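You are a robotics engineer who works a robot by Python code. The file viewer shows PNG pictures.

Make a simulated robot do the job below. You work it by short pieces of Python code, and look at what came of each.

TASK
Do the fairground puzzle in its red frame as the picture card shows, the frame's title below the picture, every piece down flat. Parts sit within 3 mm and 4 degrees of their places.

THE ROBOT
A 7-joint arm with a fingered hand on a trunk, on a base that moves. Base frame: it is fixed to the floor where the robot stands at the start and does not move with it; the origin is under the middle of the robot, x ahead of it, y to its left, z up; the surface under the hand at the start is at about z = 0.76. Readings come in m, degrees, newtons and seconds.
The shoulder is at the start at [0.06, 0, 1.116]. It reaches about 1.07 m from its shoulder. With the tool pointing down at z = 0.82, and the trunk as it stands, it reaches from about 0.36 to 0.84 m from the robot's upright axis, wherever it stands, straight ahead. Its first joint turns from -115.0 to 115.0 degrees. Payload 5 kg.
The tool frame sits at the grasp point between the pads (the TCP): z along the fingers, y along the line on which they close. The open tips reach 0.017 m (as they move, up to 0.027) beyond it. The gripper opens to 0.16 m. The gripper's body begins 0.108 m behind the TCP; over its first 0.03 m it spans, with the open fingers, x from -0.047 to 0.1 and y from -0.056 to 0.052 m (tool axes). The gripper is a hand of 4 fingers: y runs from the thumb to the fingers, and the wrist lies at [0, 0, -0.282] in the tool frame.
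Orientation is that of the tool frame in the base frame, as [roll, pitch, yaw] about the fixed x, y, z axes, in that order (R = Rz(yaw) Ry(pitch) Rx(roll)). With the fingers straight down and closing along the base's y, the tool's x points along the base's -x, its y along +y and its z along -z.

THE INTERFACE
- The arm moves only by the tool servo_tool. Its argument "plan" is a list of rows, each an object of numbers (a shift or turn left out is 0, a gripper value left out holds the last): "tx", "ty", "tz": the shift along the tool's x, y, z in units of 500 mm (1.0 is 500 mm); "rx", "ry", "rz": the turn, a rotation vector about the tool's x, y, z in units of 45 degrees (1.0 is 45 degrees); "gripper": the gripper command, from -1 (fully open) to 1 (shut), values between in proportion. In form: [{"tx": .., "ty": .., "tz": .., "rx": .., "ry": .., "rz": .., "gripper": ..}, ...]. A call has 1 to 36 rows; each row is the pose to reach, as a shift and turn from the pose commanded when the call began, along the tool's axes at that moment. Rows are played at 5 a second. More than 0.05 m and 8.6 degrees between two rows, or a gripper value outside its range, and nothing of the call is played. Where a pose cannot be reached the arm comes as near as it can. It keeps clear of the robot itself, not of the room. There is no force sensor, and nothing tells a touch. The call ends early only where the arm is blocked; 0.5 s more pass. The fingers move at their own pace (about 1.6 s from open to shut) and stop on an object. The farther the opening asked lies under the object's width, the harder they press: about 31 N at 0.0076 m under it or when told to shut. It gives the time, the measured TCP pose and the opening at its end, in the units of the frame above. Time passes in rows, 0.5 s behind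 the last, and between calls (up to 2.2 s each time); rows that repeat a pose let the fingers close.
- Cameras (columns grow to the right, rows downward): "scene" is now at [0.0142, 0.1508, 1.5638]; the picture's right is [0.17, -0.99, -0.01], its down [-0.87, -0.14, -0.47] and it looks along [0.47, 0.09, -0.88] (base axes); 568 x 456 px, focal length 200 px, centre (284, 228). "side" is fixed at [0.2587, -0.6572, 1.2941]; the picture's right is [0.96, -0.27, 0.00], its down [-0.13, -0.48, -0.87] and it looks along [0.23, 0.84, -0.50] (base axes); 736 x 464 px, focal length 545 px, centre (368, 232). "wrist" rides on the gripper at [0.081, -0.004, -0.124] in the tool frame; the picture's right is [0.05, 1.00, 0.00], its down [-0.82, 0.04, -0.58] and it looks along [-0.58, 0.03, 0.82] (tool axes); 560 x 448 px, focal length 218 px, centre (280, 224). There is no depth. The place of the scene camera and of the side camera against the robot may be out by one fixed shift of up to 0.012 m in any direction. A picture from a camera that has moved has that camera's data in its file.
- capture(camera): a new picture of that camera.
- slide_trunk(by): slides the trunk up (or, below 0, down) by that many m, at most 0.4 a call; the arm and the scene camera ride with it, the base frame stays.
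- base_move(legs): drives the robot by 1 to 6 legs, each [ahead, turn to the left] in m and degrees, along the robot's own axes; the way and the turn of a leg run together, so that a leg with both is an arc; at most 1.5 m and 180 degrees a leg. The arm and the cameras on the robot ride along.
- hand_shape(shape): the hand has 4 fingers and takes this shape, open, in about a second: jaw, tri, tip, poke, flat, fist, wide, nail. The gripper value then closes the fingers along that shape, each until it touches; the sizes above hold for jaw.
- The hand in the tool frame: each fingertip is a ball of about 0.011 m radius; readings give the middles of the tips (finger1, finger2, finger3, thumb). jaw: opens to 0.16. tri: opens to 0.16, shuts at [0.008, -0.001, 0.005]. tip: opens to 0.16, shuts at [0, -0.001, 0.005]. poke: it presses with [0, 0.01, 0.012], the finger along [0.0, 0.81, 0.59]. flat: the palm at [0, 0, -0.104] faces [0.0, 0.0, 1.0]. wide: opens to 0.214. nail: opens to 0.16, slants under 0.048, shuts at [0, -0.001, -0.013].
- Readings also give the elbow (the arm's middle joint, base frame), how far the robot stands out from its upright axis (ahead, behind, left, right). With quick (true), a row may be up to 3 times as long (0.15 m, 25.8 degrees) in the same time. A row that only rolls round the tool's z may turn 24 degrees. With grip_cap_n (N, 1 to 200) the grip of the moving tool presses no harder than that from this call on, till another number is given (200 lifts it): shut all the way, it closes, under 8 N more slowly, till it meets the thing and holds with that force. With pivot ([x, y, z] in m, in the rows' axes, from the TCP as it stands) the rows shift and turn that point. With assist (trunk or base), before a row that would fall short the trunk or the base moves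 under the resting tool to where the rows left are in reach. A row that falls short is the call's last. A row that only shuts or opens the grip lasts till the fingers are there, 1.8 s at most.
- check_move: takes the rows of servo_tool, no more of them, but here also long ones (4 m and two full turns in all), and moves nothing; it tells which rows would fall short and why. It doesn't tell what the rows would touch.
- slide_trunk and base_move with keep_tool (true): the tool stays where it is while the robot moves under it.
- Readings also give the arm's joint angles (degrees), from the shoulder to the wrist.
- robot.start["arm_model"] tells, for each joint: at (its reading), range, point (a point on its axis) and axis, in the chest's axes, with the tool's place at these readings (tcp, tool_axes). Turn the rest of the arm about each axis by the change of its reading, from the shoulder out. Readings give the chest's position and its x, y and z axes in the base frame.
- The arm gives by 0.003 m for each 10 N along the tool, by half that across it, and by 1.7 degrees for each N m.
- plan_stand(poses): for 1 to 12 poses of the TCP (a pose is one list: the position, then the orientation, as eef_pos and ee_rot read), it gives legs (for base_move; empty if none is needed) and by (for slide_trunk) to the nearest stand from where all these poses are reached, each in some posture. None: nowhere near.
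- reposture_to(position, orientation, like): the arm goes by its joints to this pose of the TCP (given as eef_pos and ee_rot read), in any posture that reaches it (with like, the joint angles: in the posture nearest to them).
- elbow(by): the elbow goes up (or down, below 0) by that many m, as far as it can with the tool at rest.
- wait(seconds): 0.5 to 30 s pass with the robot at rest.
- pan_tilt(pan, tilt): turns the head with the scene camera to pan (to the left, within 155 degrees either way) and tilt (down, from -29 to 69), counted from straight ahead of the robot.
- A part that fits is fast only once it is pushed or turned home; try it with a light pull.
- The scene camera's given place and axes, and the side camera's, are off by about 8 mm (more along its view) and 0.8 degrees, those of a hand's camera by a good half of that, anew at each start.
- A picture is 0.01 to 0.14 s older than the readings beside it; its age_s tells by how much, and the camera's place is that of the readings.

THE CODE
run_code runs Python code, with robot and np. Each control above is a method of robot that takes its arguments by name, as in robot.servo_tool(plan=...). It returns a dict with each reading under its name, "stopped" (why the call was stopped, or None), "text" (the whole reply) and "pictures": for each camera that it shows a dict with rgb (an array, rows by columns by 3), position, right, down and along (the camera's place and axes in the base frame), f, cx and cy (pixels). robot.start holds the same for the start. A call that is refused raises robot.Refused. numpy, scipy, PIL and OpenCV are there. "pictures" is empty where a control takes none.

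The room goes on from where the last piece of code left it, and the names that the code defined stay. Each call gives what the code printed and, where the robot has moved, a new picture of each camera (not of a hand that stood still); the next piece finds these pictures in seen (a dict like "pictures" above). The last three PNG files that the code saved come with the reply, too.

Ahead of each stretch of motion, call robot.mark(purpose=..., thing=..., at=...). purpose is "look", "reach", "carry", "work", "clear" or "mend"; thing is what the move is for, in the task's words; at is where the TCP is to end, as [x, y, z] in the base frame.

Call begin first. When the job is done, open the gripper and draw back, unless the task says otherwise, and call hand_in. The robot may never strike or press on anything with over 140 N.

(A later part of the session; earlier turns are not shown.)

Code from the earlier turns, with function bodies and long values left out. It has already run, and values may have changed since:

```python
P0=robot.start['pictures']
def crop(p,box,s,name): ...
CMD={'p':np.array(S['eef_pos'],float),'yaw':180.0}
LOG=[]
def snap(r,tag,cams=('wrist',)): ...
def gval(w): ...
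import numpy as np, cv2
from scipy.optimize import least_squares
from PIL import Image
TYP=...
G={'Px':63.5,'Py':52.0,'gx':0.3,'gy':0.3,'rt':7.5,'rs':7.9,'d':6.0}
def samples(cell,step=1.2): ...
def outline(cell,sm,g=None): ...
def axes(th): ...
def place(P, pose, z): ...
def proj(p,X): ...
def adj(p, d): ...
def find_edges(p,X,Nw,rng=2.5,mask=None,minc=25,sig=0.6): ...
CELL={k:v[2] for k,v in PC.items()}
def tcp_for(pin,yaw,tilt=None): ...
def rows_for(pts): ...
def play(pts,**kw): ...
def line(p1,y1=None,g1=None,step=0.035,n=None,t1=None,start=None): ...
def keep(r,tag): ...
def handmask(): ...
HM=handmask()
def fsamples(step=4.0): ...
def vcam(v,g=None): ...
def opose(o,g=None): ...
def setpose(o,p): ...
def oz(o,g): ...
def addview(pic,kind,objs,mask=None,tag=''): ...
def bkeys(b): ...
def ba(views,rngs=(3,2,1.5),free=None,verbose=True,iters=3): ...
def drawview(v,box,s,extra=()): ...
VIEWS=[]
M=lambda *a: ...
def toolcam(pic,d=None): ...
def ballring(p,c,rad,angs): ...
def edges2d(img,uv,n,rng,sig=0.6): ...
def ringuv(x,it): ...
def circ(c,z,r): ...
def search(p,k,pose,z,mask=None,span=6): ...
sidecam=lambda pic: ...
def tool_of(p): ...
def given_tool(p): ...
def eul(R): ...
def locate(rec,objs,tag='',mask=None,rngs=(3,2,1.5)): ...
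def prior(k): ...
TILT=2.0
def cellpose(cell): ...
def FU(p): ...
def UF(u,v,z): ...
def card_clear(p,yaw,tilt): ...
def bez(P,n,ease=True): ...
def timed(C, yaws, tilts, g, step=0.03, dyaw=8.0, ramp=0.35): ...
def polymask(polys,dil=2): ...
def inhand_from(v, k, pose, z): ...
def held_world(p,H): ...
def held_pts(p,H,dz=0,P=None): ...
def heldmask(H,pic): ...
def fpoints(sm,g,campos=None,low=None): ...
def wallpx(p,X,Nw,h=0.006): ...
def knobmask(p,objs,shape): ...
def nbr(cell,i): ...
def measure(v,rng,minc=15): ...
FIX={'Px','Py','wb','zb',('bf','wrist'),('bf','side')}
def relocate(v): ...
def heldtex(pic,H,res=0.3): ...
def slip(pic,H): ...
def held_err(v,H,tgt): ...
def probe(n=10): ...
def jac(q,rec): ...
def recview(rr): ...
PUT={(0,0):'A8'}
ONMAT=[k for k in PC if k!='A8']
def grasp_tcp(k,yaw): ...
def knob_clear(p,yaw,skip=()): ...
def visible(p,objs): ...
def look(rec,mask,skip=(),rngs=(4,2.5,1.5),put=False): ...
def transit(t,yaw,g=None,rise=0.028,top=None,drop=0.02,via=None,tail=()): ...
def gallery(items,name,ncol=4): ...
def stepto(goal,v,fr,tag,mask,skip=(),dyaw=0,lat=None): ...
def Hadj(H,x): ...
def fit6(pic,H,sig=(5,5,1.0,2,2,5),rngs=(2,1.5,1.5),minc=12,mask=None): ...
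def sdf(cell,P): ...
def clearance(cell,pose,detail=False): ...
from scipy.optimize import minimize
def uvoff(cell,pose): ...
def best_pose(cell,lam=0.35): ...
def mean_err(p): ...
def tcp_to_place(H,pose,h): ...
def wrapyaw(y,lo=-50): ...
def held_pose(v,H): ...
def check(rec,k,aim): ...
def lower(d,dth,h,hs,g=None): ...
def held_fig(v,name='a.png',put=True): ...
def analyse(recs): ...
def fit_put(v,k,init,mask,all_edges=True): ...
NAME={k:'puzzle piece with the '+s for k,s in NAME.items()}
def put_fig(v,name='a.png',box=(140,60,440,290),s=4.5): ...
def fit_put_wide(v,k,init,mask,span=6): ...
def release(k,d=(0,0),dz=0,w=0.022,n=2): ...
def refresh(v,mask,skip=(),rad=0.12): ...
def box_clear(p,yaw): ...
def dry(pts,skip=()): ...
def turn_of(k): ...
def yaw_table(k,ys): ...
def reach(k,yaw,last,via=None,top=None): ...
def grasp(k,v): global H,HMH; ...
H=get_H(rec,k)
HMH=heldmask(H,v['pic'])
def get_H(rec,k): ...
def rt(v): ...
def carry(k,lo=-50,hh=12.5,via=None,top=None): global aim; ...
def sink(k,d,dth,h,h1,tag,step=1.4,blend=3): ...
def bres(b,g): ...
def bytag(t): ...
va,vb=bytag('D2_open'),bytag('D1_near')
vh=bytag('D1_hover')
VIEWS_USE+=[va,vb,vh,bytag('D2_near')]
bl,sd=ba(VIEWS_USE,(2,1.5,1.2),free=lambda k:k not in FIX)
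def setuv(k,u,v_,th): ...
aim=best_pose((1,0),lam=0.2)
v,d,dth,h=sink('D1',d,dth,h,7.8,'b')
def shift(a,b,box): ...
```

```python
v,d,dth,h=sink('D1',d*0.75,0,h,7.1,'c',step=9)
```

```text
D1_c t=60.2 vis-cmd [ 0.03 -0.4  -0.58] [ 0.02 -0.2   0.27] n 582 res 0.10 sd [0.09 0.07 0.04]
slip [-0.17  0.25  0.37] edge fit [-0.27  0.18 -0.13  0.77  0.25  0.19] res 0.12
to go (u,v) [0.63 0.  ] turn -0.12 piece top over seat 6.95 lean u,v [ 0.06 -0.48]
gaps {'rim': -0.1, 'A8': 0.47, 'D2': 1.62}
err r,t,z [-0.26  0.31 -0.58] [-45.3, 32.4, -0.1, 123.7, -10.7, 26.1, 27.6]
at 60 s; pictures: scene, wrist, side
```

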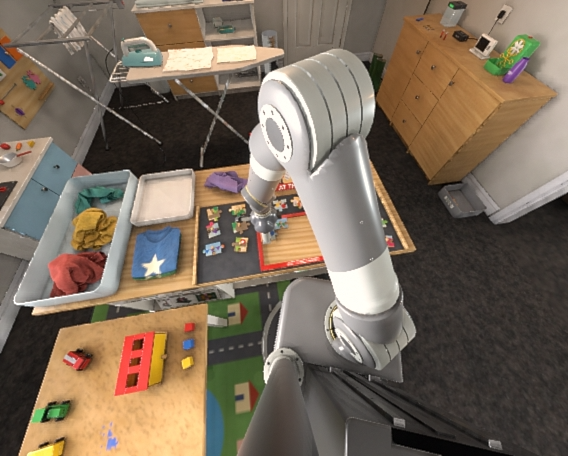

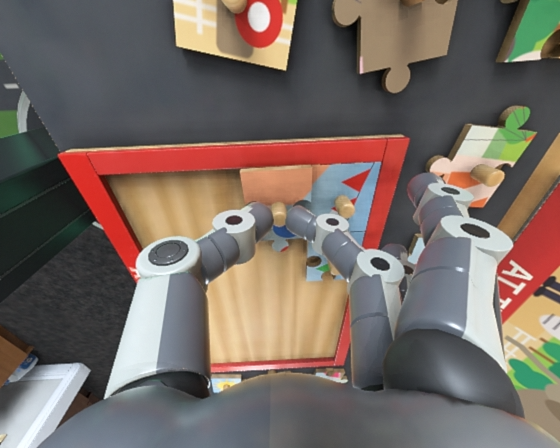

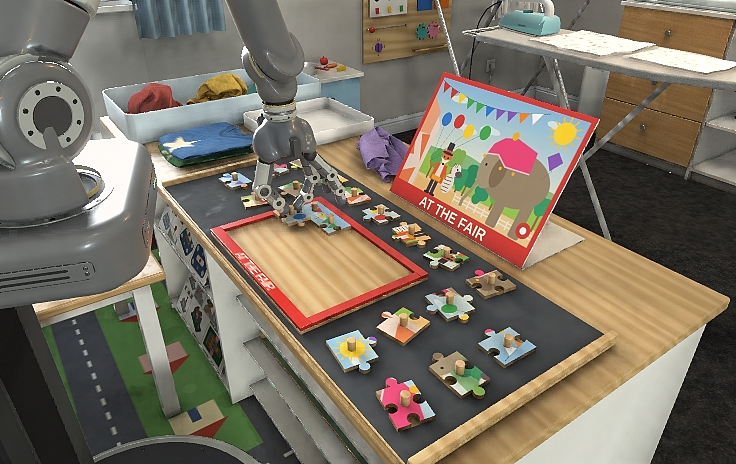

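```python
for i in range(2):
    r=robot.wait(seconds=0.5);rec=snap(r,'D1_wait');v=look(rec,HMH);print(rt(v),r['eef_pos'],r['joint angles'])
d,dth,h=held_err(v,H,aim)
```

```text
D1_wait t=60.7 vis-cmd [ 0.29 -0.44 -0.68] [ 0.03 -0.2   0.25] n 581 res 0.09 sd [0.09 0.07 0.04]
[-0.09  0.52 -0.68] [0.3778, 0.2994, 0.8078] [-45.3, 32.4, -0.1, 123.7, -10.6, 26.1, 27.6]
D1_wait t=61.2 vis-cmd [ 0.27 -0.42 -0.62] [ 0.03 -0.21  0.25] n 582 res 0.09 sd [0.09 0.07 0.04]
[-0.09  0.49 -0.62] [0.3778, 0.2994, 0.8078] [-45.3, 32.4, -0.1, 123.7, -10.6, 26.1, 27.6]
to go (u,v) [ 0.54 -0.22] turn -0.1 piece top over seat 6.91 lean u,v [ 0.05 -0.47]
at 61 s; pictures: scene, wrist, side
```

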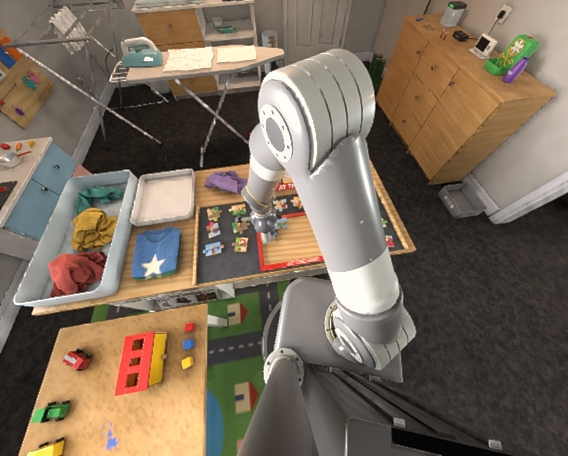

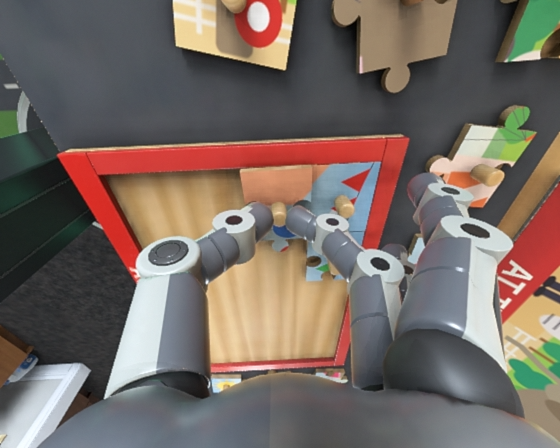

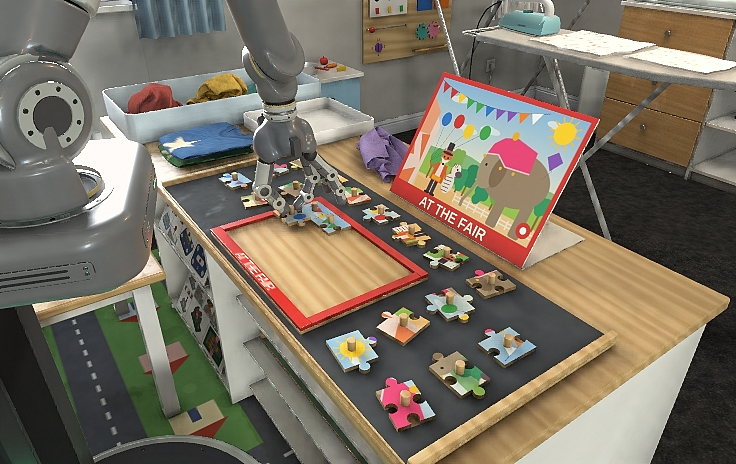

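```python
p=vcam(v)
Image.fromarray(drawview(v,(228,150,348,230),11,[(held_pts(p,H),(0,255,0)),(held_pts(p,H,-6),(0,0,255)),(place(outline((0,0),samples((0,0)))[0],opose(('put','A8')),G['zp']),(255,255,0))])).save('a.png')
crop(p,(228,150,348,230),11,'b.png')
```

```text
at 61 s; pictures: a.png, b.png
```

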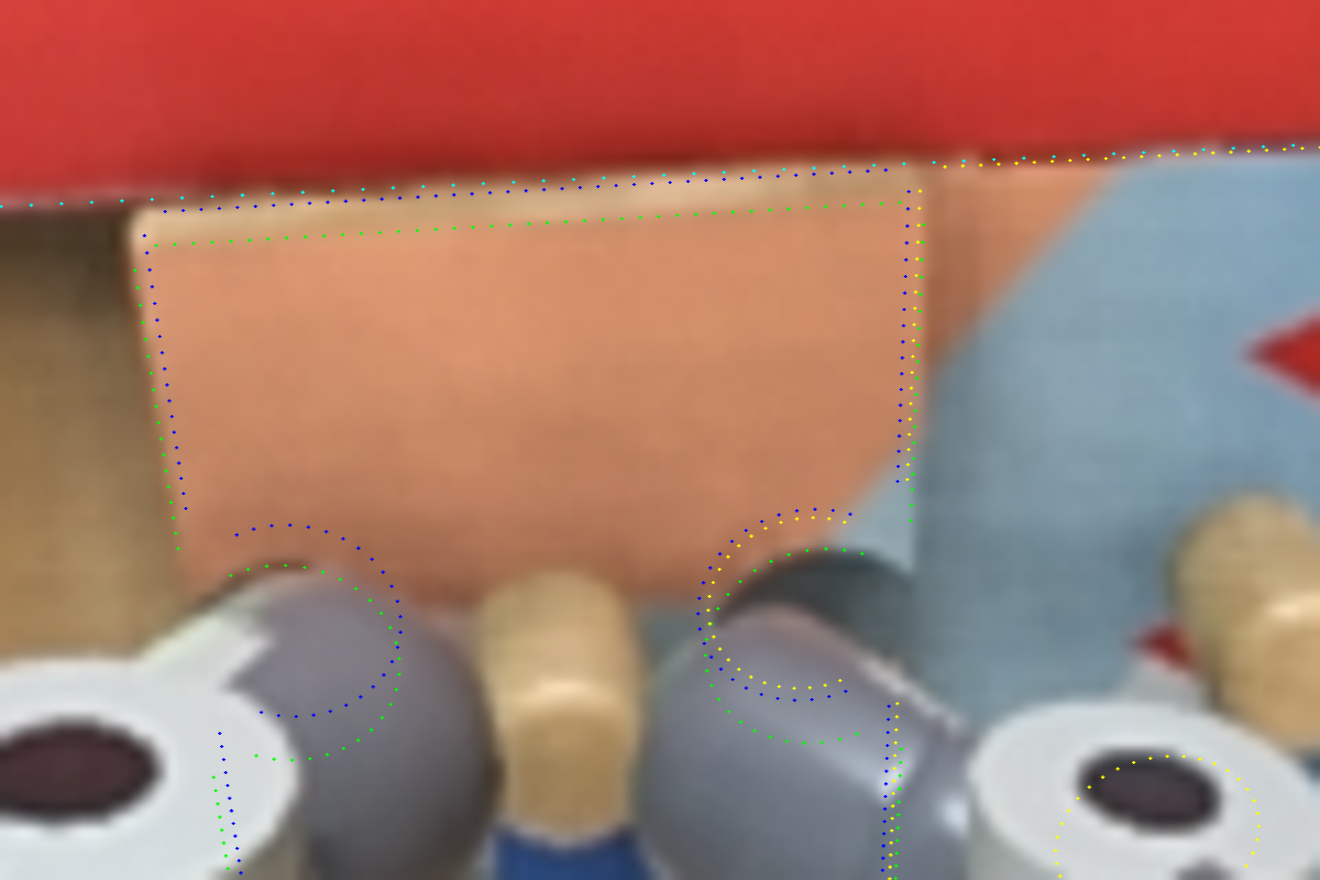

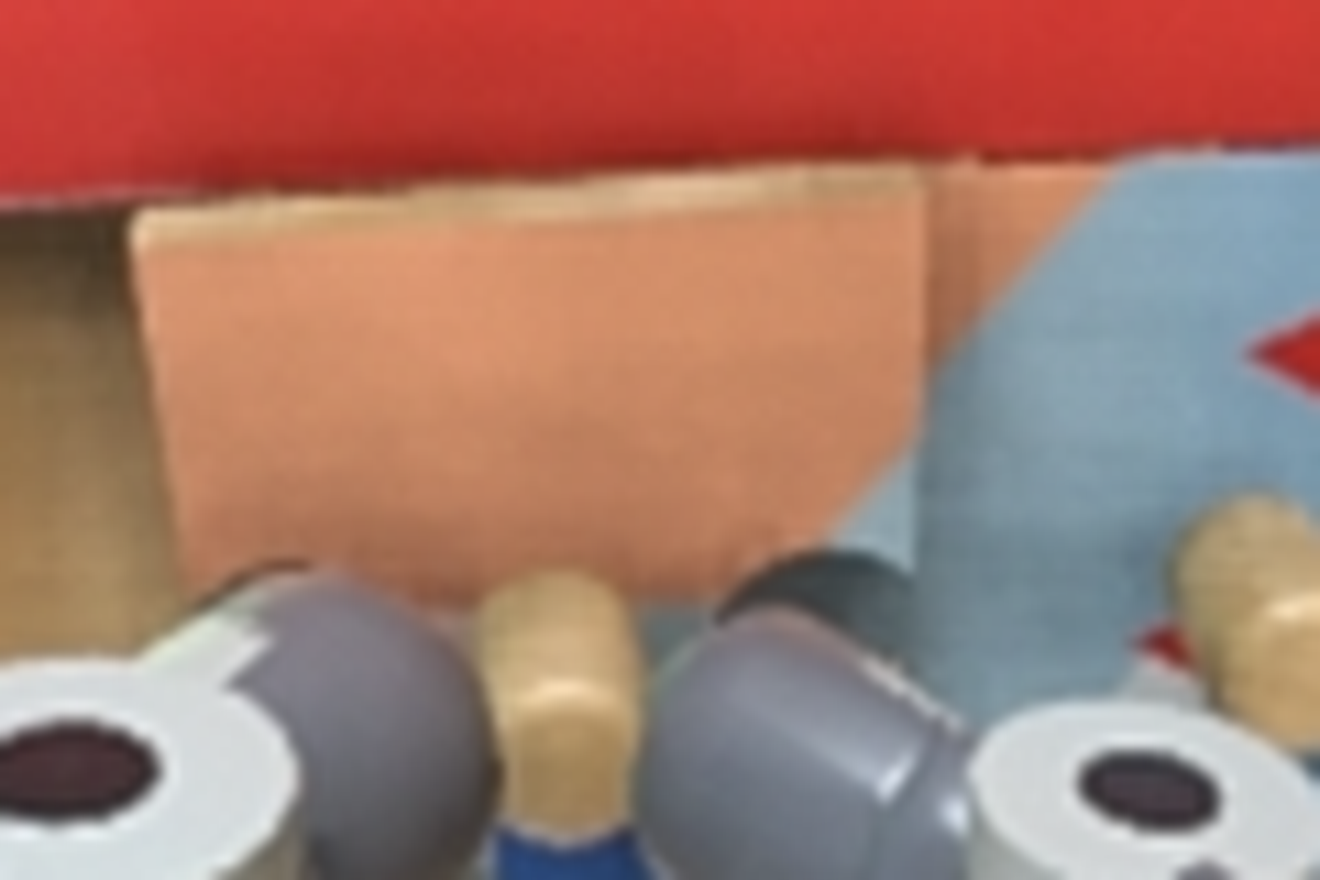

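```python
Hc=Hadj(H,[-0.22,0.2,0,0,0,0.22]);Hc['pic']=v['pic'];H=Hc
d,dth,h=held_err(v,H,aim)
def sink(k,d,dth,h,h1,tag,step=1.4,blend=3,rest=0.5):
    n=max(1,int(np.ceil((h-h1)/step)));p0=CMD['p'].copy();y0=CMD['yaw']
    pts=[(p0+np.r_[np.asarray(d)*min(1,(i+1)/min(n,blend)),(h1-h)*(i+1)/n]/1000,y0+dth*min(1,(i+1)/min(n,blend)),TILT,None) for i in range(n)]
    r=play(pts)
    if rest:
        rec=snap(r,k+'_raw');w=look(rec,HMH);print('   unsettled r,t,z',rt(w));r=robot.wait(seconds=rest)
    rec=snap(r,k+'_'+tag);out=check(rec,k,aim);print('err r,t,z',rt(out[0]),r['joint angles']);return out
v,d,dth,h=sink('D1',d,dth,h,6.8,'d',step=9)
```

```text
to go (u,v) [ 0.76 -0.42] turn -0.32 piece top over seat 6.91 lean u,v [ 0.04 -0.47]
D1_raw t=61.6 vis-cmd [ 0.27  0.37 -0.98] [ 0.1  -0.19  0.16] n 572 res 0.10 sd [0.09 0.07 0.04]
   unsettled r,t,z [ 0.45 -0.08 -0.98]
D1_d t=62.1 vis-cmd [ 0.2   0.3  -1.07] [ 0.11 -0.2   0.09] n 571 res 0.10 sd [0.09 0.07 0.04]
slip [-0.05  0.13  0.08] edge fit [-0.12  0.12 -0.16  1.01  0.78  0.03] res 0.14
to go (u,v) [ 0.73 -0.19] turn 0.16 piece top over seat 6.36 lean u,v [-0.03 -0.45]
gaps {'rim': -0.09, 'A8': 0.49, 'D2': 1.58}
err r,t,z [ 0.35 -0.08 -1.07] [-45.4, 32.5, -0.2, 123.8, -10.4, 25.9, 28.0]
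at 62 s; pictures: scene, wrist, side
```

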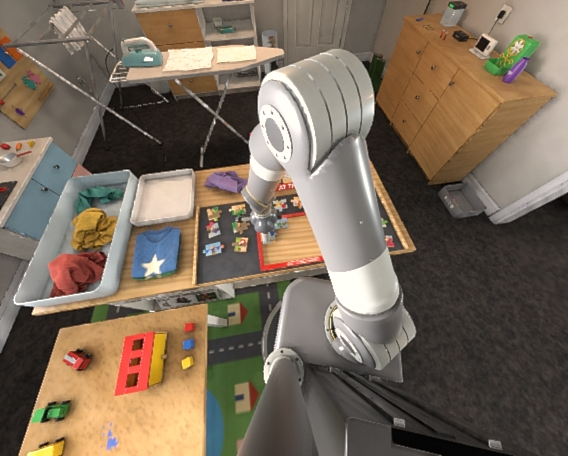

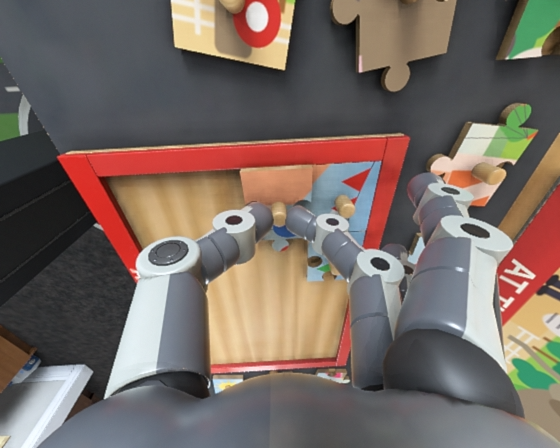

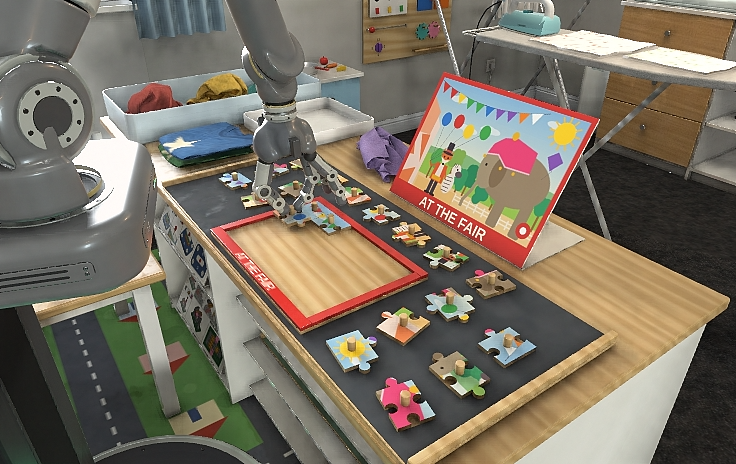

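```python
v,d,dth,h=sink('D1',d,0,h,h+0.1,'e',step=9)
```

```text
D1_raw t=62.7 vis-cmd [ 0.12 -0.15 -0.83] [ 0.11 -0.19  0.08] n 574 res 0.10 sd [0.09 0.07 0.04]
   unsettled r,t,z [-0.01  0.19 -0.83]
D1_e t=63.2 vis-cmd [-0.13 -0.29 -0.51] [ 0.1  -0.2   0.08] n 574 res 0.10 sd [0.09 0.07 0.04]
slip [ 0.02 -0.01  0.01] edge fit [-0.21 -0.12 -0.1   1.71  0.03 -0.01] res 0.12
to go (u,v) [-0.46  0.51] turn 0.17 piece top over seat 7.02 lean u,v [-0.02 -0.46]
gaps {'rim': 1.11, 'A8': -0.19, 'D2': 1.31}
err r,t,z [-0.3   0.13 -0.51] [-45.3, 32.3, -0.2, 124.0, -10.4, 25.9, 27.9]
at 63 s; pictures: scene, wrist, side
```

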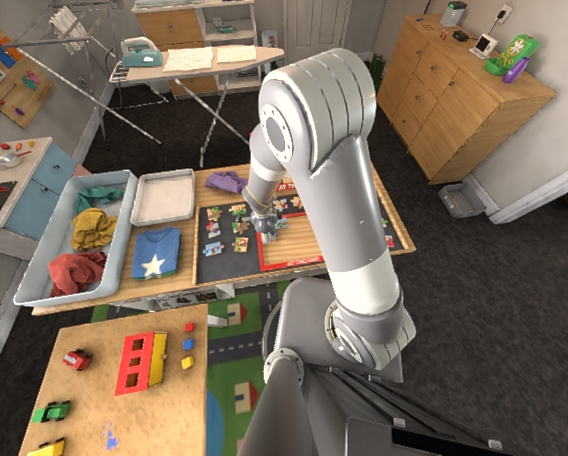

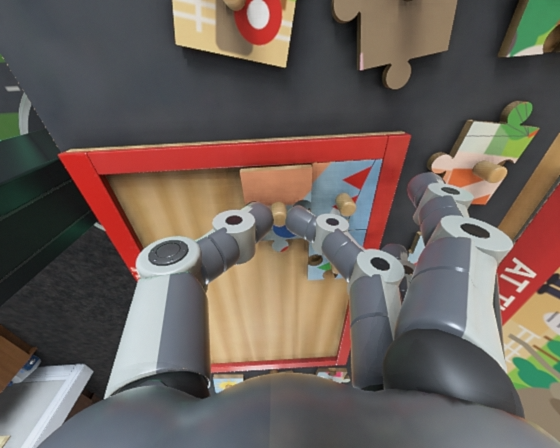

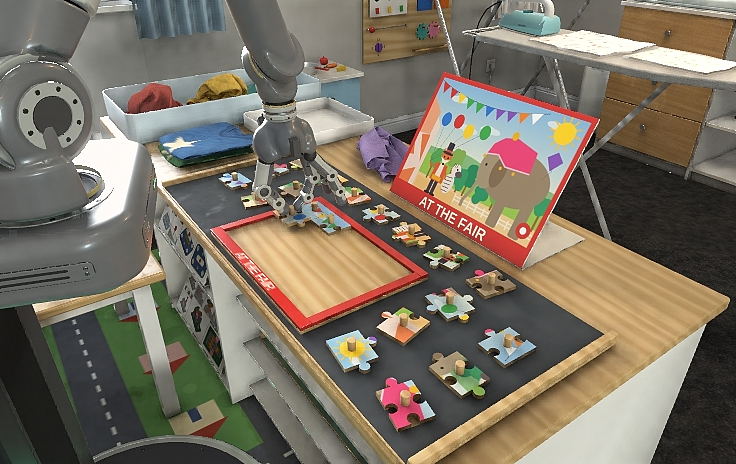

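```python
def local_mean(k,tags=('near','b','c','d','e','raw','wait','entry')):
    return np.mean([w['err'] for w in VIEWS if 'err' in w and w['tag'] in [k+'_'+t for t in tags]],0)
m=local_mean('D1');dc=d+(v['err']-m)[:2];print(m,dc)
v,d,dth,h=sink('D1',dc,0,h+(m-v['err'])[2],4.5,'entry',step=0.55,blend=1,rest=0);held_fig(v)
```

```text
[ 0.14836686 -0.28326385 -0.71170267] [0.0542408  0.59106062]
D1_entry t=64.4 vis-cmd [ 0.68 -1.01 -1.65] [ 0.09 -0.2   0.08] n 522 res 0.10 sd [0.09 0.07 0.04]
slip [ 0.02 -0.    0.05] edge fit [ 0.09  0.01 -0.18 -0.13  0.22 -0.01] res 0.10
to go (u,v) [-0.86 -0.26] turn 0.17 piece top over seat 3.56 lean u,v [-0.01 -0.46]
gaps {'rim': 1.51, 'A8': -0.42, 'D2': 0.51}
err r,t,z [-0.19  1.2  -1.65] [-45.2, 32.8, -0.3, 123.9, -10.3, 25.4, 27.9]
at 64 s; pictures: scene, wrist, side, a.png
```

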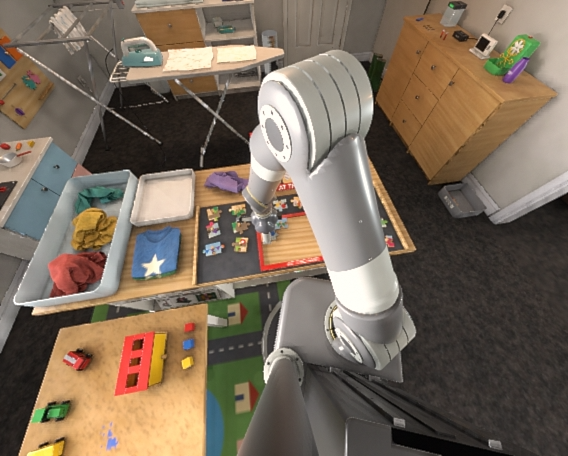

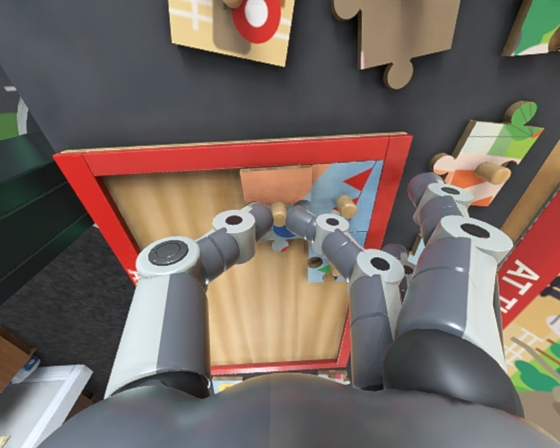

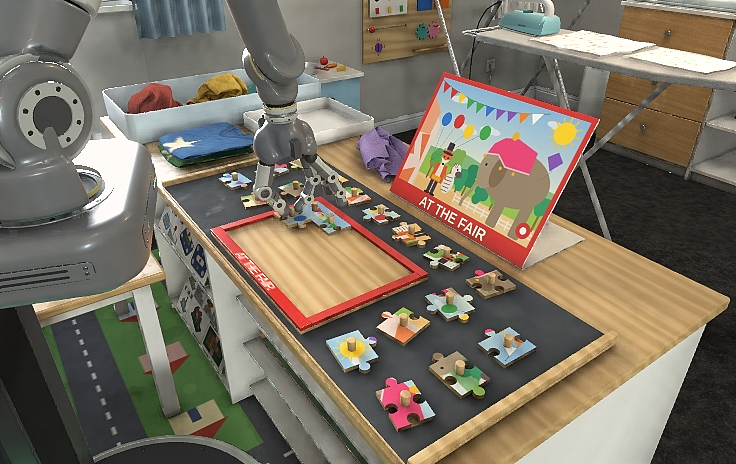

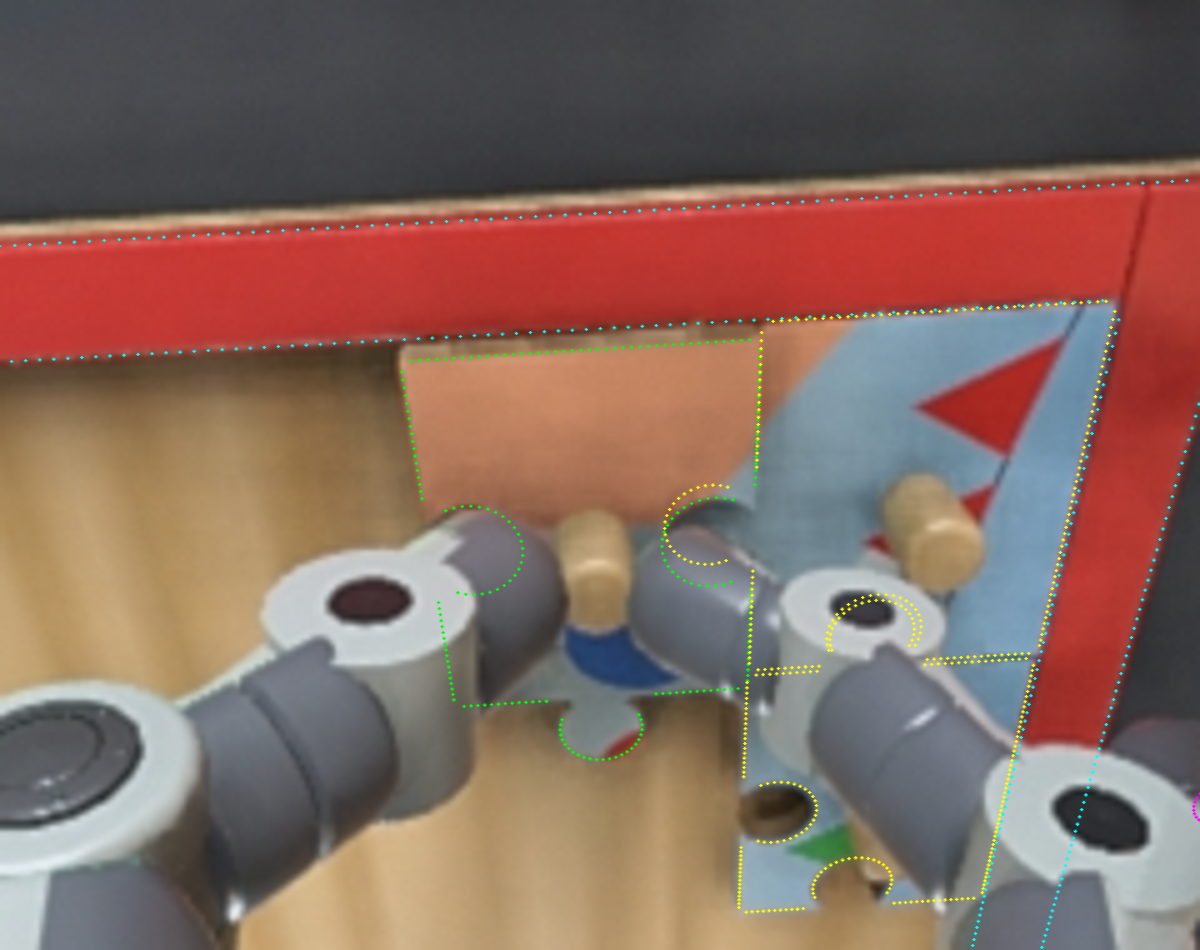

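```python
v=release('D1',(0.1,-0.05),-3.1,n=3);put_fig(v)
```

```text
D1_open t=66.5 vis-cmd [ 0.69 -0.67 -1.31] [ 0.11 -0.2   0.09] n 476 res 0.10 sd [0.09 0.07 0.04]
laid D1 [0.26 1.11 0.33] sd [0.05 0.06 0.1 ] 141 held said [0.42 0.49 0.17]
   A8 (0, 0) [-0.27  0.44  0.67] was [-0.8   0.2   0.27] sd [0.06 0.06 0.17] 144 
   D2 (0, 1) [-0.53  0.34  0.01] was [-0.48  0.22  0.25] sd [0.09 0.11 0.23] 84 (kept old)
at 66 s; pictures: scene, wrist, side, a.png
```

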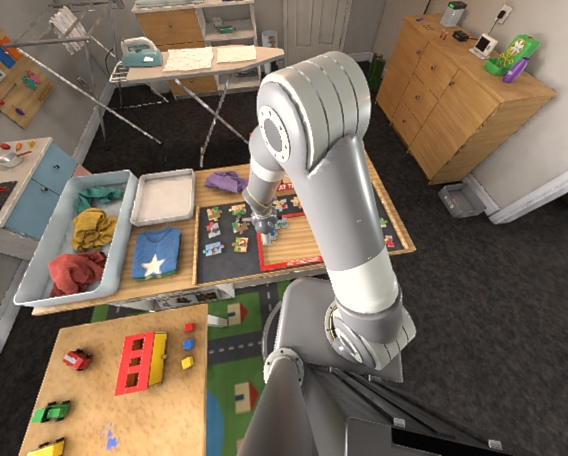

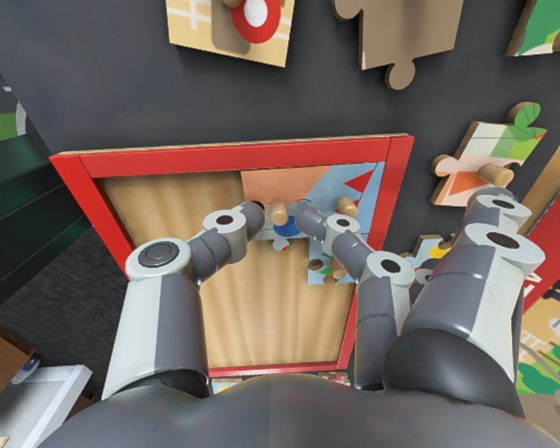

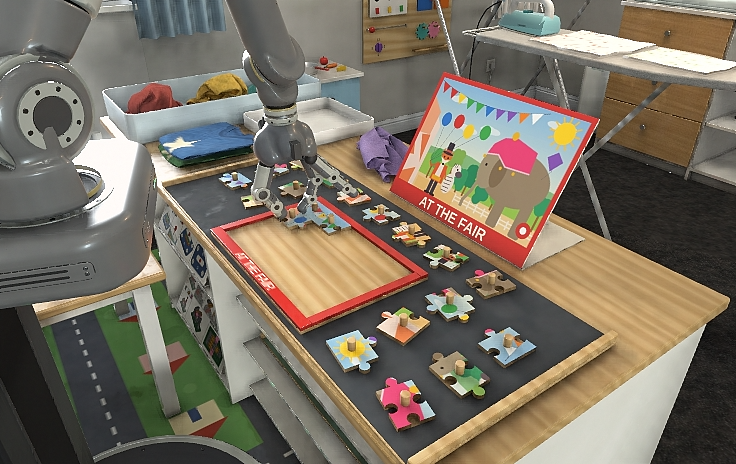

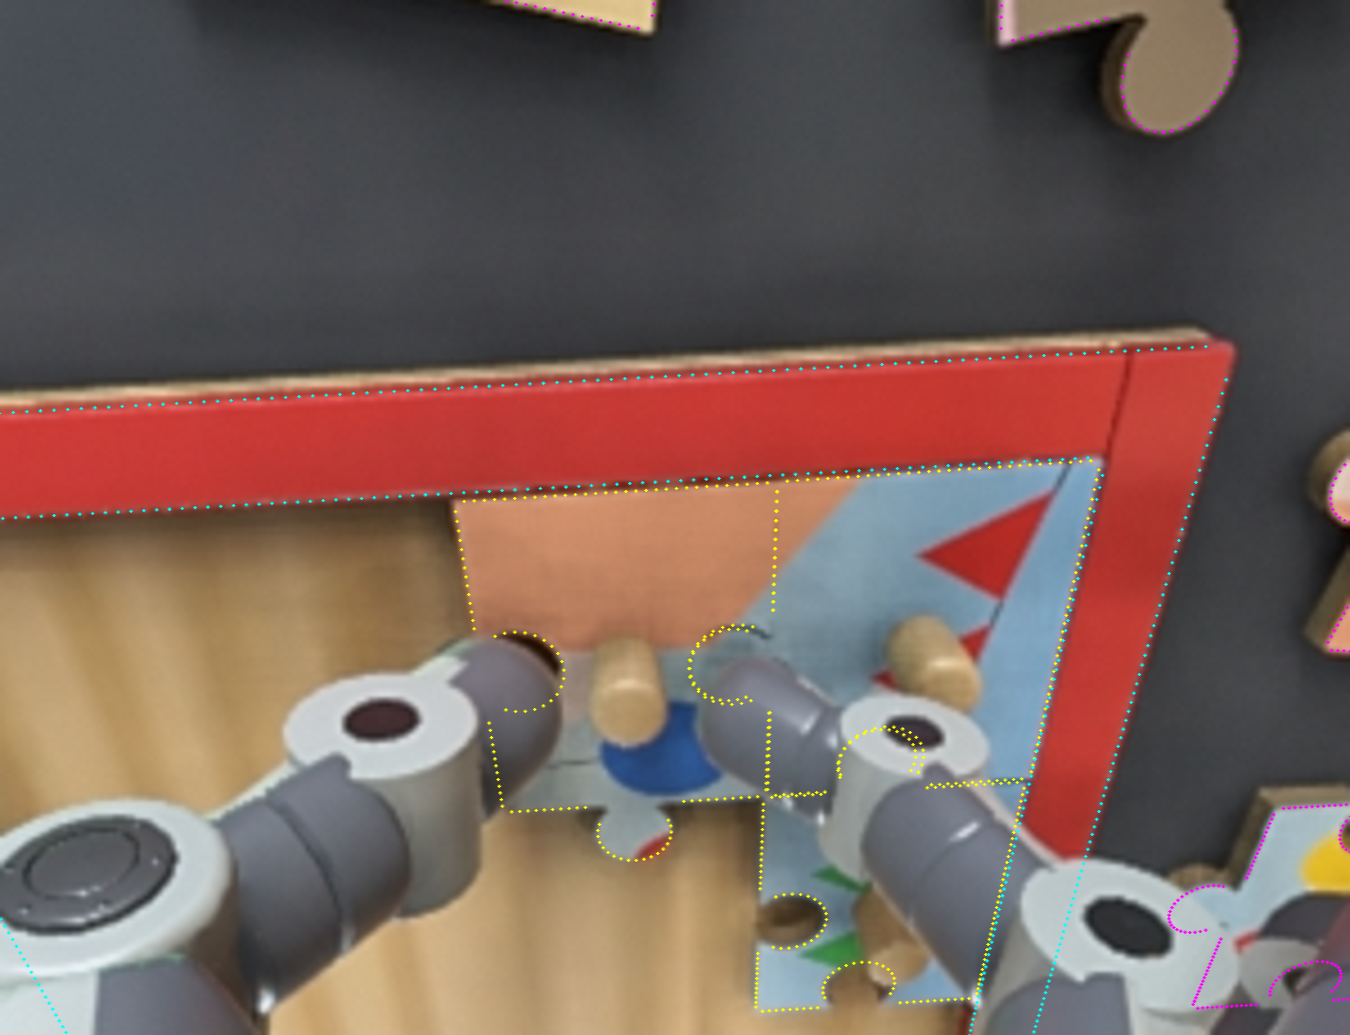

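```python
for k in('A4','A3','A6'): print(k,round(turn_of(k),1));yaw_table(k,(-20,0,19,40,160,180,199))
for k in ONMAT: print(k,CELL[k],round(turn_of(k),1),FU(opose(('mat',k))/1000).round())
```

```text
A4 179.9
A4 pick -20: knobs 26 rails 64 card 64 ['place 160: knobs 18 card 147']
A4 pick 0: knobs -2 rails 72 card 54 ['place 180: knobs 7 card 179']
A4 pick 19: knobs 14 rails 87 card 50 ['place 199: knobs 15 card 212']
A4 pick 40: knobs -2 rails 84 card 27 ['place 220: knobs 19 card 225']
A4 pick 160: knobs 26 rails 14 card 2 ['place -20: knobs 19 card 207']
A4 pick 180: knobs -2 rails 18 card 28 ['place -0: knobs 18 card 195']
A4 pick 199: knobs 14 rails 51 card 57 ['place 19: knobs 15 card 192']
A3 -172.4
A3 pick -20: knobs 5 rails 42 card 66 ['place 168: knobs 9 card 221']
A3 pick 0: knobs -2 rails 60 card 54 ['place 188: knobs 17 card 257']
A3 pick 19: knobs 14 rails 62 card 51 ['place 207: knobs 12 card 283']
A3 pick 40: knobs -2 rails 63 card 27 ['place 228: knobs 24 card 267']
A3 pick 160: knobs 20 rails -11 card 62 ['place -12: knobs 23 card 246']
A3 pick 180: knobs -3 rails 18 card 76 ['place 8: knobs 30 card 237']
A3 pick 199: knobs 10 rails 51 card 75 ['place 27: knobs 33 card 238']
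A6 169.6
A6 pick -20: knobs 22 rails 160 card 64 ['place 150: knobs 6 card 185']
A6 pick 0: knobs -1 rails 149 card 54 ['place 170: knobs 9 card 211']
A6 pick 19: knobs 8 rails 151 card 50 ['place 189: knobs 14 card 245']
A6 pick 40: knobs -3 rails 149 card 27 ['place 210: knobs 42 card 282']
A6 pick 160: knobs 26 rails 177 card 2 ['place -30: knobs 31 card 251']
A6 pick 180: knobs -2 rails 180 card 28 ['place -10: knobs 31 card 245']
A6 pick 199: knobs 14 rails 176 card 56 ['place 9: knobs 37 card 237']
A1 (3, 3) 79.4 [-370.  193.]
A2 (3, 2) 178.4 [-250.  193.]
A3 (2, 0) -172.4 [-147.  187.]
A4 (1, 1) 179.9 [-49. 187.]
A5 (3, 1) -167.7 [ 49. 187.]
A6 (2, 1) 169.6 [147. 187.]
A7 (2, 3) -81.6 [250. 193.]
B1 (1, 4) 77.3 [-370.  101.]
B2 (2, 4) 171.7 [-250.  101.]
B7 (1, 2) -172.6 [250. 101.]
B8 (0, 3) 91.0 [370. 101.]
C1 (0, 2) -4.8 [-370.    9.]
C2 (3, 4) -77.8 [-250.    9.]
C7 (3, 0) -103.2 [250.   9.]
C8 (2, 2) 179.9 [370.   9.]
D7 (0, 4) -172.3 [250. -83.]
D8 (1, 3) 11.7 [370. -83.]
at 66 s; pictures: none, as the robot has not moved
```

```python
def grasp(k,v):
    global H,HMH
    g=grasp_tcp(k,CMD['yaw']);p0=CMD['p'].copy();e=0.5*v['err']/1000+0.5*mean_err(p0);e[2]=(0.4*v['err'][2]+0.6*-1.15)/1000
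    t=g-e
    pts=[(np.r_[p0[:2]+(t-p0)[:2]*l,p0[2]+(t-p0)[2]*f],CMD['yaw'],TILT,None) for f,l in((0.3,0.7),(0.65,1),(0.9,1),(1,1))]
    r=play(pts+[(t,CMD['yaw'],TILT,1.0)],grip_cap_n=10);rec=snap(r,k+'_shut');print('width',r['width'],r['fingertips'][1],r['fingertips'][3])
    v=look(rec,HMH|HM,skip=(k,));H=get_H(rec,k);HMH=heldmask(H,v['pic'])
    assert 0.007<r['width']<0.0125,'grip width odd'
    return v
def reach(k,yaw,last,via=None,top=None):
    t=grasp_tcp(k,yaw);hv=t+[0,0,0.021];hv=hv-mean_err(hv)
    pts=transit(hv,yaw,gval(0.026),drop=0.014,via=via,top=top)
    ok=dry(pts,(k,last)) and knob_clear(t,yaw,(k,))[0]>0.002 and box_clear(t,yaw)>0.002 and card_clear(t,yaw,TILT)>0.012
    assert ok,'path not clear'
    robot.mark(purpose='reach',thing=NAME[k],at=[float(x) for x in t])
    if len(pts)>36: play(pts[:len(pts)-30]);pts=pts[len(pts)-30:]
    r=play(pts);rec=snap(r,k+'_hover',('wrist','side'));v=look(rec,HM,skip=(k,))
    o=opose(('mat',k));c=search(vcam(v),k,o,G['zm'],HM);print('piece found',(c[0]-o).round(2),c[1:])
    assert c[2]>70 and np.linalg.norm((c[0]-o)[:2])<2.5,'piece not where expected'
    setpose(('mat',k),c[0]);v['objs'].append(('mat',k))
    return v
v=reach('A4',19.6,'D1');vh=v
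v=grasp('A4',v);held_fig(v,put=False)
gallery([(('mat',k),vh) for k in('A3','A4','A5')],'b.png',3)
```

```text
18 rows; every row is in reach ; card 0.061 rails 0.093 knobs 0.0156 A8
A4_hover t=70.4 vis-cmd [ 0.61 -1.25 -0.89] [ 0.24 -0.2   0.17] n 766 res 0.08 sd [0.11 0.09 0.05]
piece found [ 0.03 -0.    0.07] (np.float64(0.11702694027014318), 125)
width 0.0103 [0.0001, 0.0133, 0.0065] [-0.0002, -0.0166, 0.0039]
A4_shut t=72.9 vis-cmd [ 0.68 -0.88 -1.88] [ 0.27 -0.26  0.2 ] n 631 res 0.09 sd [0.11 0.1  0.05]
in hand [-0.51 -0.92 20.1 ] adj [ 0.03 -0.    0.04 -0.3   0.35  0.07] sd [0.04 0.09 0.16 0.15 0.29 0.11] res 0.090 n 183 moved [ 0.16 -0.95 -0.69]
at 73 s; pictures: scene, wrist, side, a.png, b.png
```

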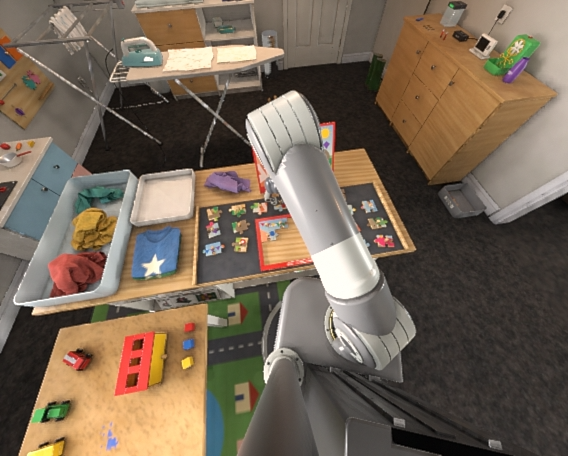

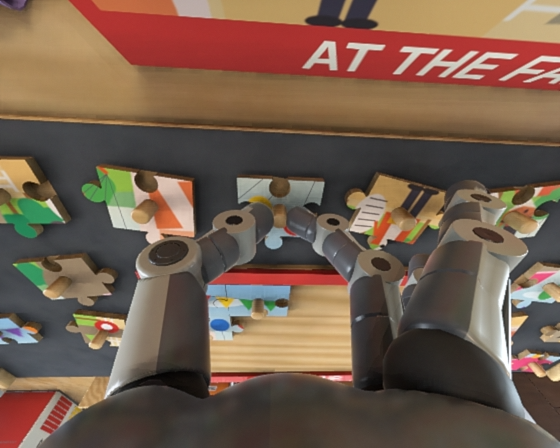

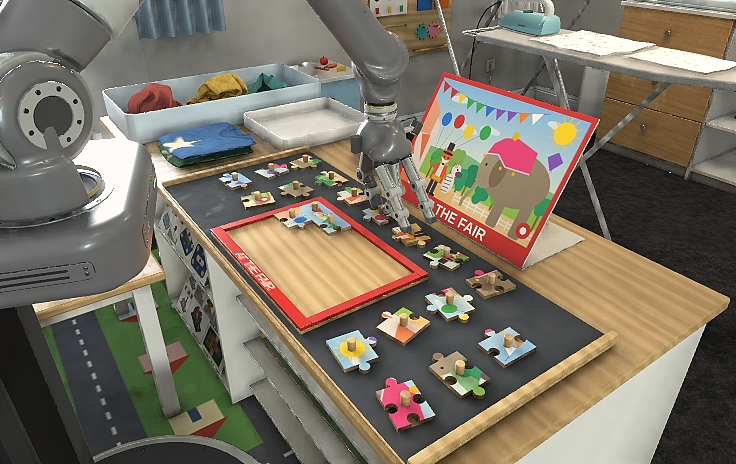

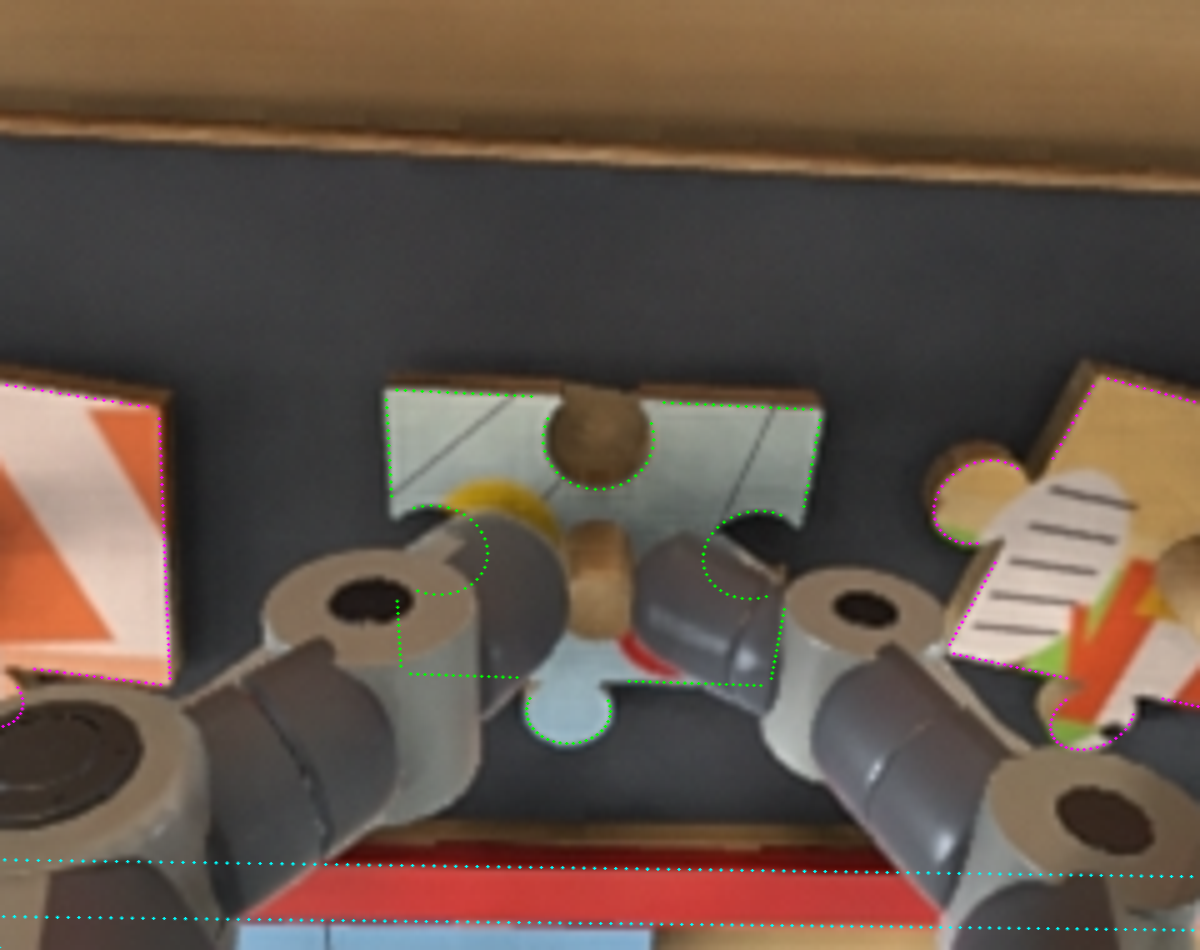

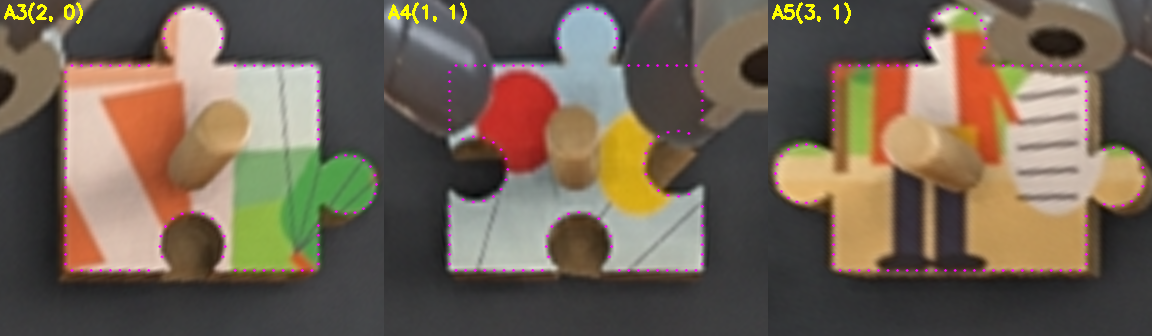

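```python
sp=sidecam(bytag('A4_hover')['rec']['pics']['side'])
for j in PUT.values():
    c=CELL[j];sm=samples(c,0.8);P,N=outline(c,sm);o=opose(('put',j));z=G['zp']
    free=np.isin(sm[:,0],[i for i in range(4) if TYP[c][i] and nbr(c,i) not in PUT])
    if free.sum()==0:continue
    e,n,ok,b=find_edges(sp,place(P,o,z),N@axes(o[2]),1.2,None,10);ok&=free
    s=least_squares(lambda x:((proj(sp,place(P[ok],o,x[0]))-e[ok])*n[ok]).sum(1)+0.08,[z],loss='cauchy',f_scale=0.3);print(j,'top over mat pieces',(s.x-G['zm']).round(2),ok.sum())
THIN={(0,1):[0],(1,1):[2],(2,1):[2],(3,0):[2],(0,2):[1],(1,2):[2,3],(1,3):[0],(1,4):[0],(3,4):[2],(3,3):[1,2],(3,1):[0,1,2]}
def clearance(cell,pose,detail=False,stage=2):
    sm=samples(cell,0.8);P=outline(cell,sm)[0]
    if stage==1: P=P[~((sm[:,1]>0)&np.isin(sm[:,0],THIN.get(cell,[])))]
    P=np.vstack([P,[[a*(32-G['gx']),b*(26-G['gy'])] for a in(-1,1) for b in(-1,1)]])
    W=pose[:2]+P@axes(pose[2])[:,:2];out={}
    U=(W-[G['Fx'],G['Fy']])@axes(G['Ft'])[:,:2].T
    out['rim']=np.minimum(G['Fw']/2-abs(U[:,0]),G['Fh']/2-abs(U[:,1]))
    for c,k in PUT.items():
        if c!=cell and max(abs(c[0]-cell[0]),abs(c[1]-cell[1]))<=1:
            o=opose(('put',k));out[k]=sdf(c,(W-o[:2])@axes(o[2])[:,:2].T)
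    if detail: return {k:round(float(d.min()),2) for k,d in out.items() if d.min()<3}
    return np.concatenate(list(out.values()))
def best_pose(cell,lam=0.12,stage=1,near=None,th=None):
    cp=cellpose(cell)
    if stage==1 and cell in THIN and near is None: near=best_pose(cell,lam,2)
    x0=np.zeros(3) if near is None else near-cp
    def f(x):
        if th is not None: x=np.r_[x[:2],th-cp[2]]
        d=clearance(cell,cp+x,stage=stage);dx=x-x0
        return 0.08*np.log(np.exp(-np.minimum(d,1.1)/0.08).sum())+lam*(dx[0]**2+dx[1]**2+(0.6 if near is None else 6)*dx[2]**2)
    s=minimize(f,x0,method='Nelder-Mead',options=dict(xatol=0.01,fatol=1e-4,initial_simplex=x0+np.vstack([np.zeros(3),0.3*np.eye(3)])))
    x=s.x if th is None else np.r_[s.x[:2],th-cp[2]]
    print('aim stage',stage,uvoff(cell,cp+x),clearance(cell,cp+x,True,stage));return cp+x
def check(rec,k,aim):
    v=look(rec,HMH);sl=slip(v['pic'],H);x,sdv,mr,n=fit6(v['pic'],H,sig=(5,5,0.7,3,3,5));v['slip']=sl;v['x6']=x
    print('slip',sl.round(2),'edge fit',x.round(2),'res %.2f'%mr);d,dth,h=held_err(v,H,aim);hp=held_pose(v,H)
    print('at',uvoff(CELL[k],hp),'gaps1',clearance(CELL[k],hp,True,1),'gaps2',clearance(CELL[k],hp,True,2) if CELL[k] in THIN else '')
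    return v,d,dth,h
def carry(k,lo=-50,hh=10.5,via=None,top=None):
    global aim
    aim=best_pose(CELL[k]);y,ft=tcp_to_place(H,aim,hh);y=wrapyaw(y,lo);t=ft(y);e=mean_err(t);t=t-e
    pts=transit(t+[0,0,0.003],y,None,rise=0.022,drop=0.02,via=via,top=top)[:-2]
    pts+=[(t+[0,0,dz],y,TILT,None) for dz in(0.0055,0.003,0.0012,0)]
    print('yaw %.1f'%y,'clear at seat',knob_clear(t-[0,0,hh/1000],y,(k,)))
    assert dry(pts,(k,)) and knob_clear(t-[0,0,hh/1000],y,(k,))[0]>0.002,'path not clear'
    if k in ONMAT: ONMAT.remove(k)
    robot.mark(purpose='carry',thing=NAME[k],at=[float(t[0]),float(t[1]),float(t[2]-hh/1000)])
    if len(pts)>36: play(pts[:len(pts)-30]);pts=pts[len(pts)-30:]
    r=play(pts);rec=snap(r,k+'_near');out=check(rec,k,aim);print('err r,t,z',rt(out[0]),r['joint angles'])
    refresh(out[0],HMH);return out
v,d,dth,h=carry('A4');held_fig(v)
```

```text
D2 top over mat pieces [6.06] 166
D1 top over mat pieces [5.94] 157
aim stage 2 [ 0.05  0.58 -0.15] {'A8': 1.33, 'D2': 0.21, 'D1': 0.12}
aim stage 1 [ 0.24  0.58 -0.17] {'A8': 1.46, 'D2': 0.21, 'D1': 0.17}
yaw 200.0 clear at seat (np.float64(0.014268818282645281), 'D1')
31 rows; every row is in reach ; card 0.049 rails 0.075 knobs 0.0165 A5
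A4_near t=79.5 vis-cmd [ 0.47 -1.22 -0.4 ] [ 0.06 -0.03 -0.04] n 598 res 0.09 sd [0.14 0.14 0.05]
slip [-0.11 -0.08  0.15] edge fit [-0.07  0.17 -0.34  0.07 -0.79 -0.11] res 0.11
to go (u,v) [-0.72 -0.03] turn 0.04 piece top over seat 10.79 lean u,v [-0.57  0.08]
at [ 0.96  0.62 -0.21] gaps1 {'A8': 2.06, 'D2': 0.16, 'D1': 0.02} gaps2 {'A8': 2.06, 'D2': -0.69, 'D1': 0.02}
err r,t,z [-0.31  1.27 -0.4 ] [-14.6, 32.8, 22.7, 126.9, -33.8, 28.4, -58.7]
   A8 (0, 0) [-0.65  0.05  1.65] was [-0.27  0.44  0.67] sd [0.2  0.12 0.31] 73 (kept old)
   D2 (0, 1) [-0.07  0.15  0.47] was [-0.48  0.22  0.25] sd [0.12 0.17 0.38] 99 (kept old)
   D1 (1, 0) [0.11 1.19 0.2 ] was [0.26 1.11 0.33] sd [0.04 0.05 0.11] 161
at 79 s; pictures: scene, wrist, side, a.png
```

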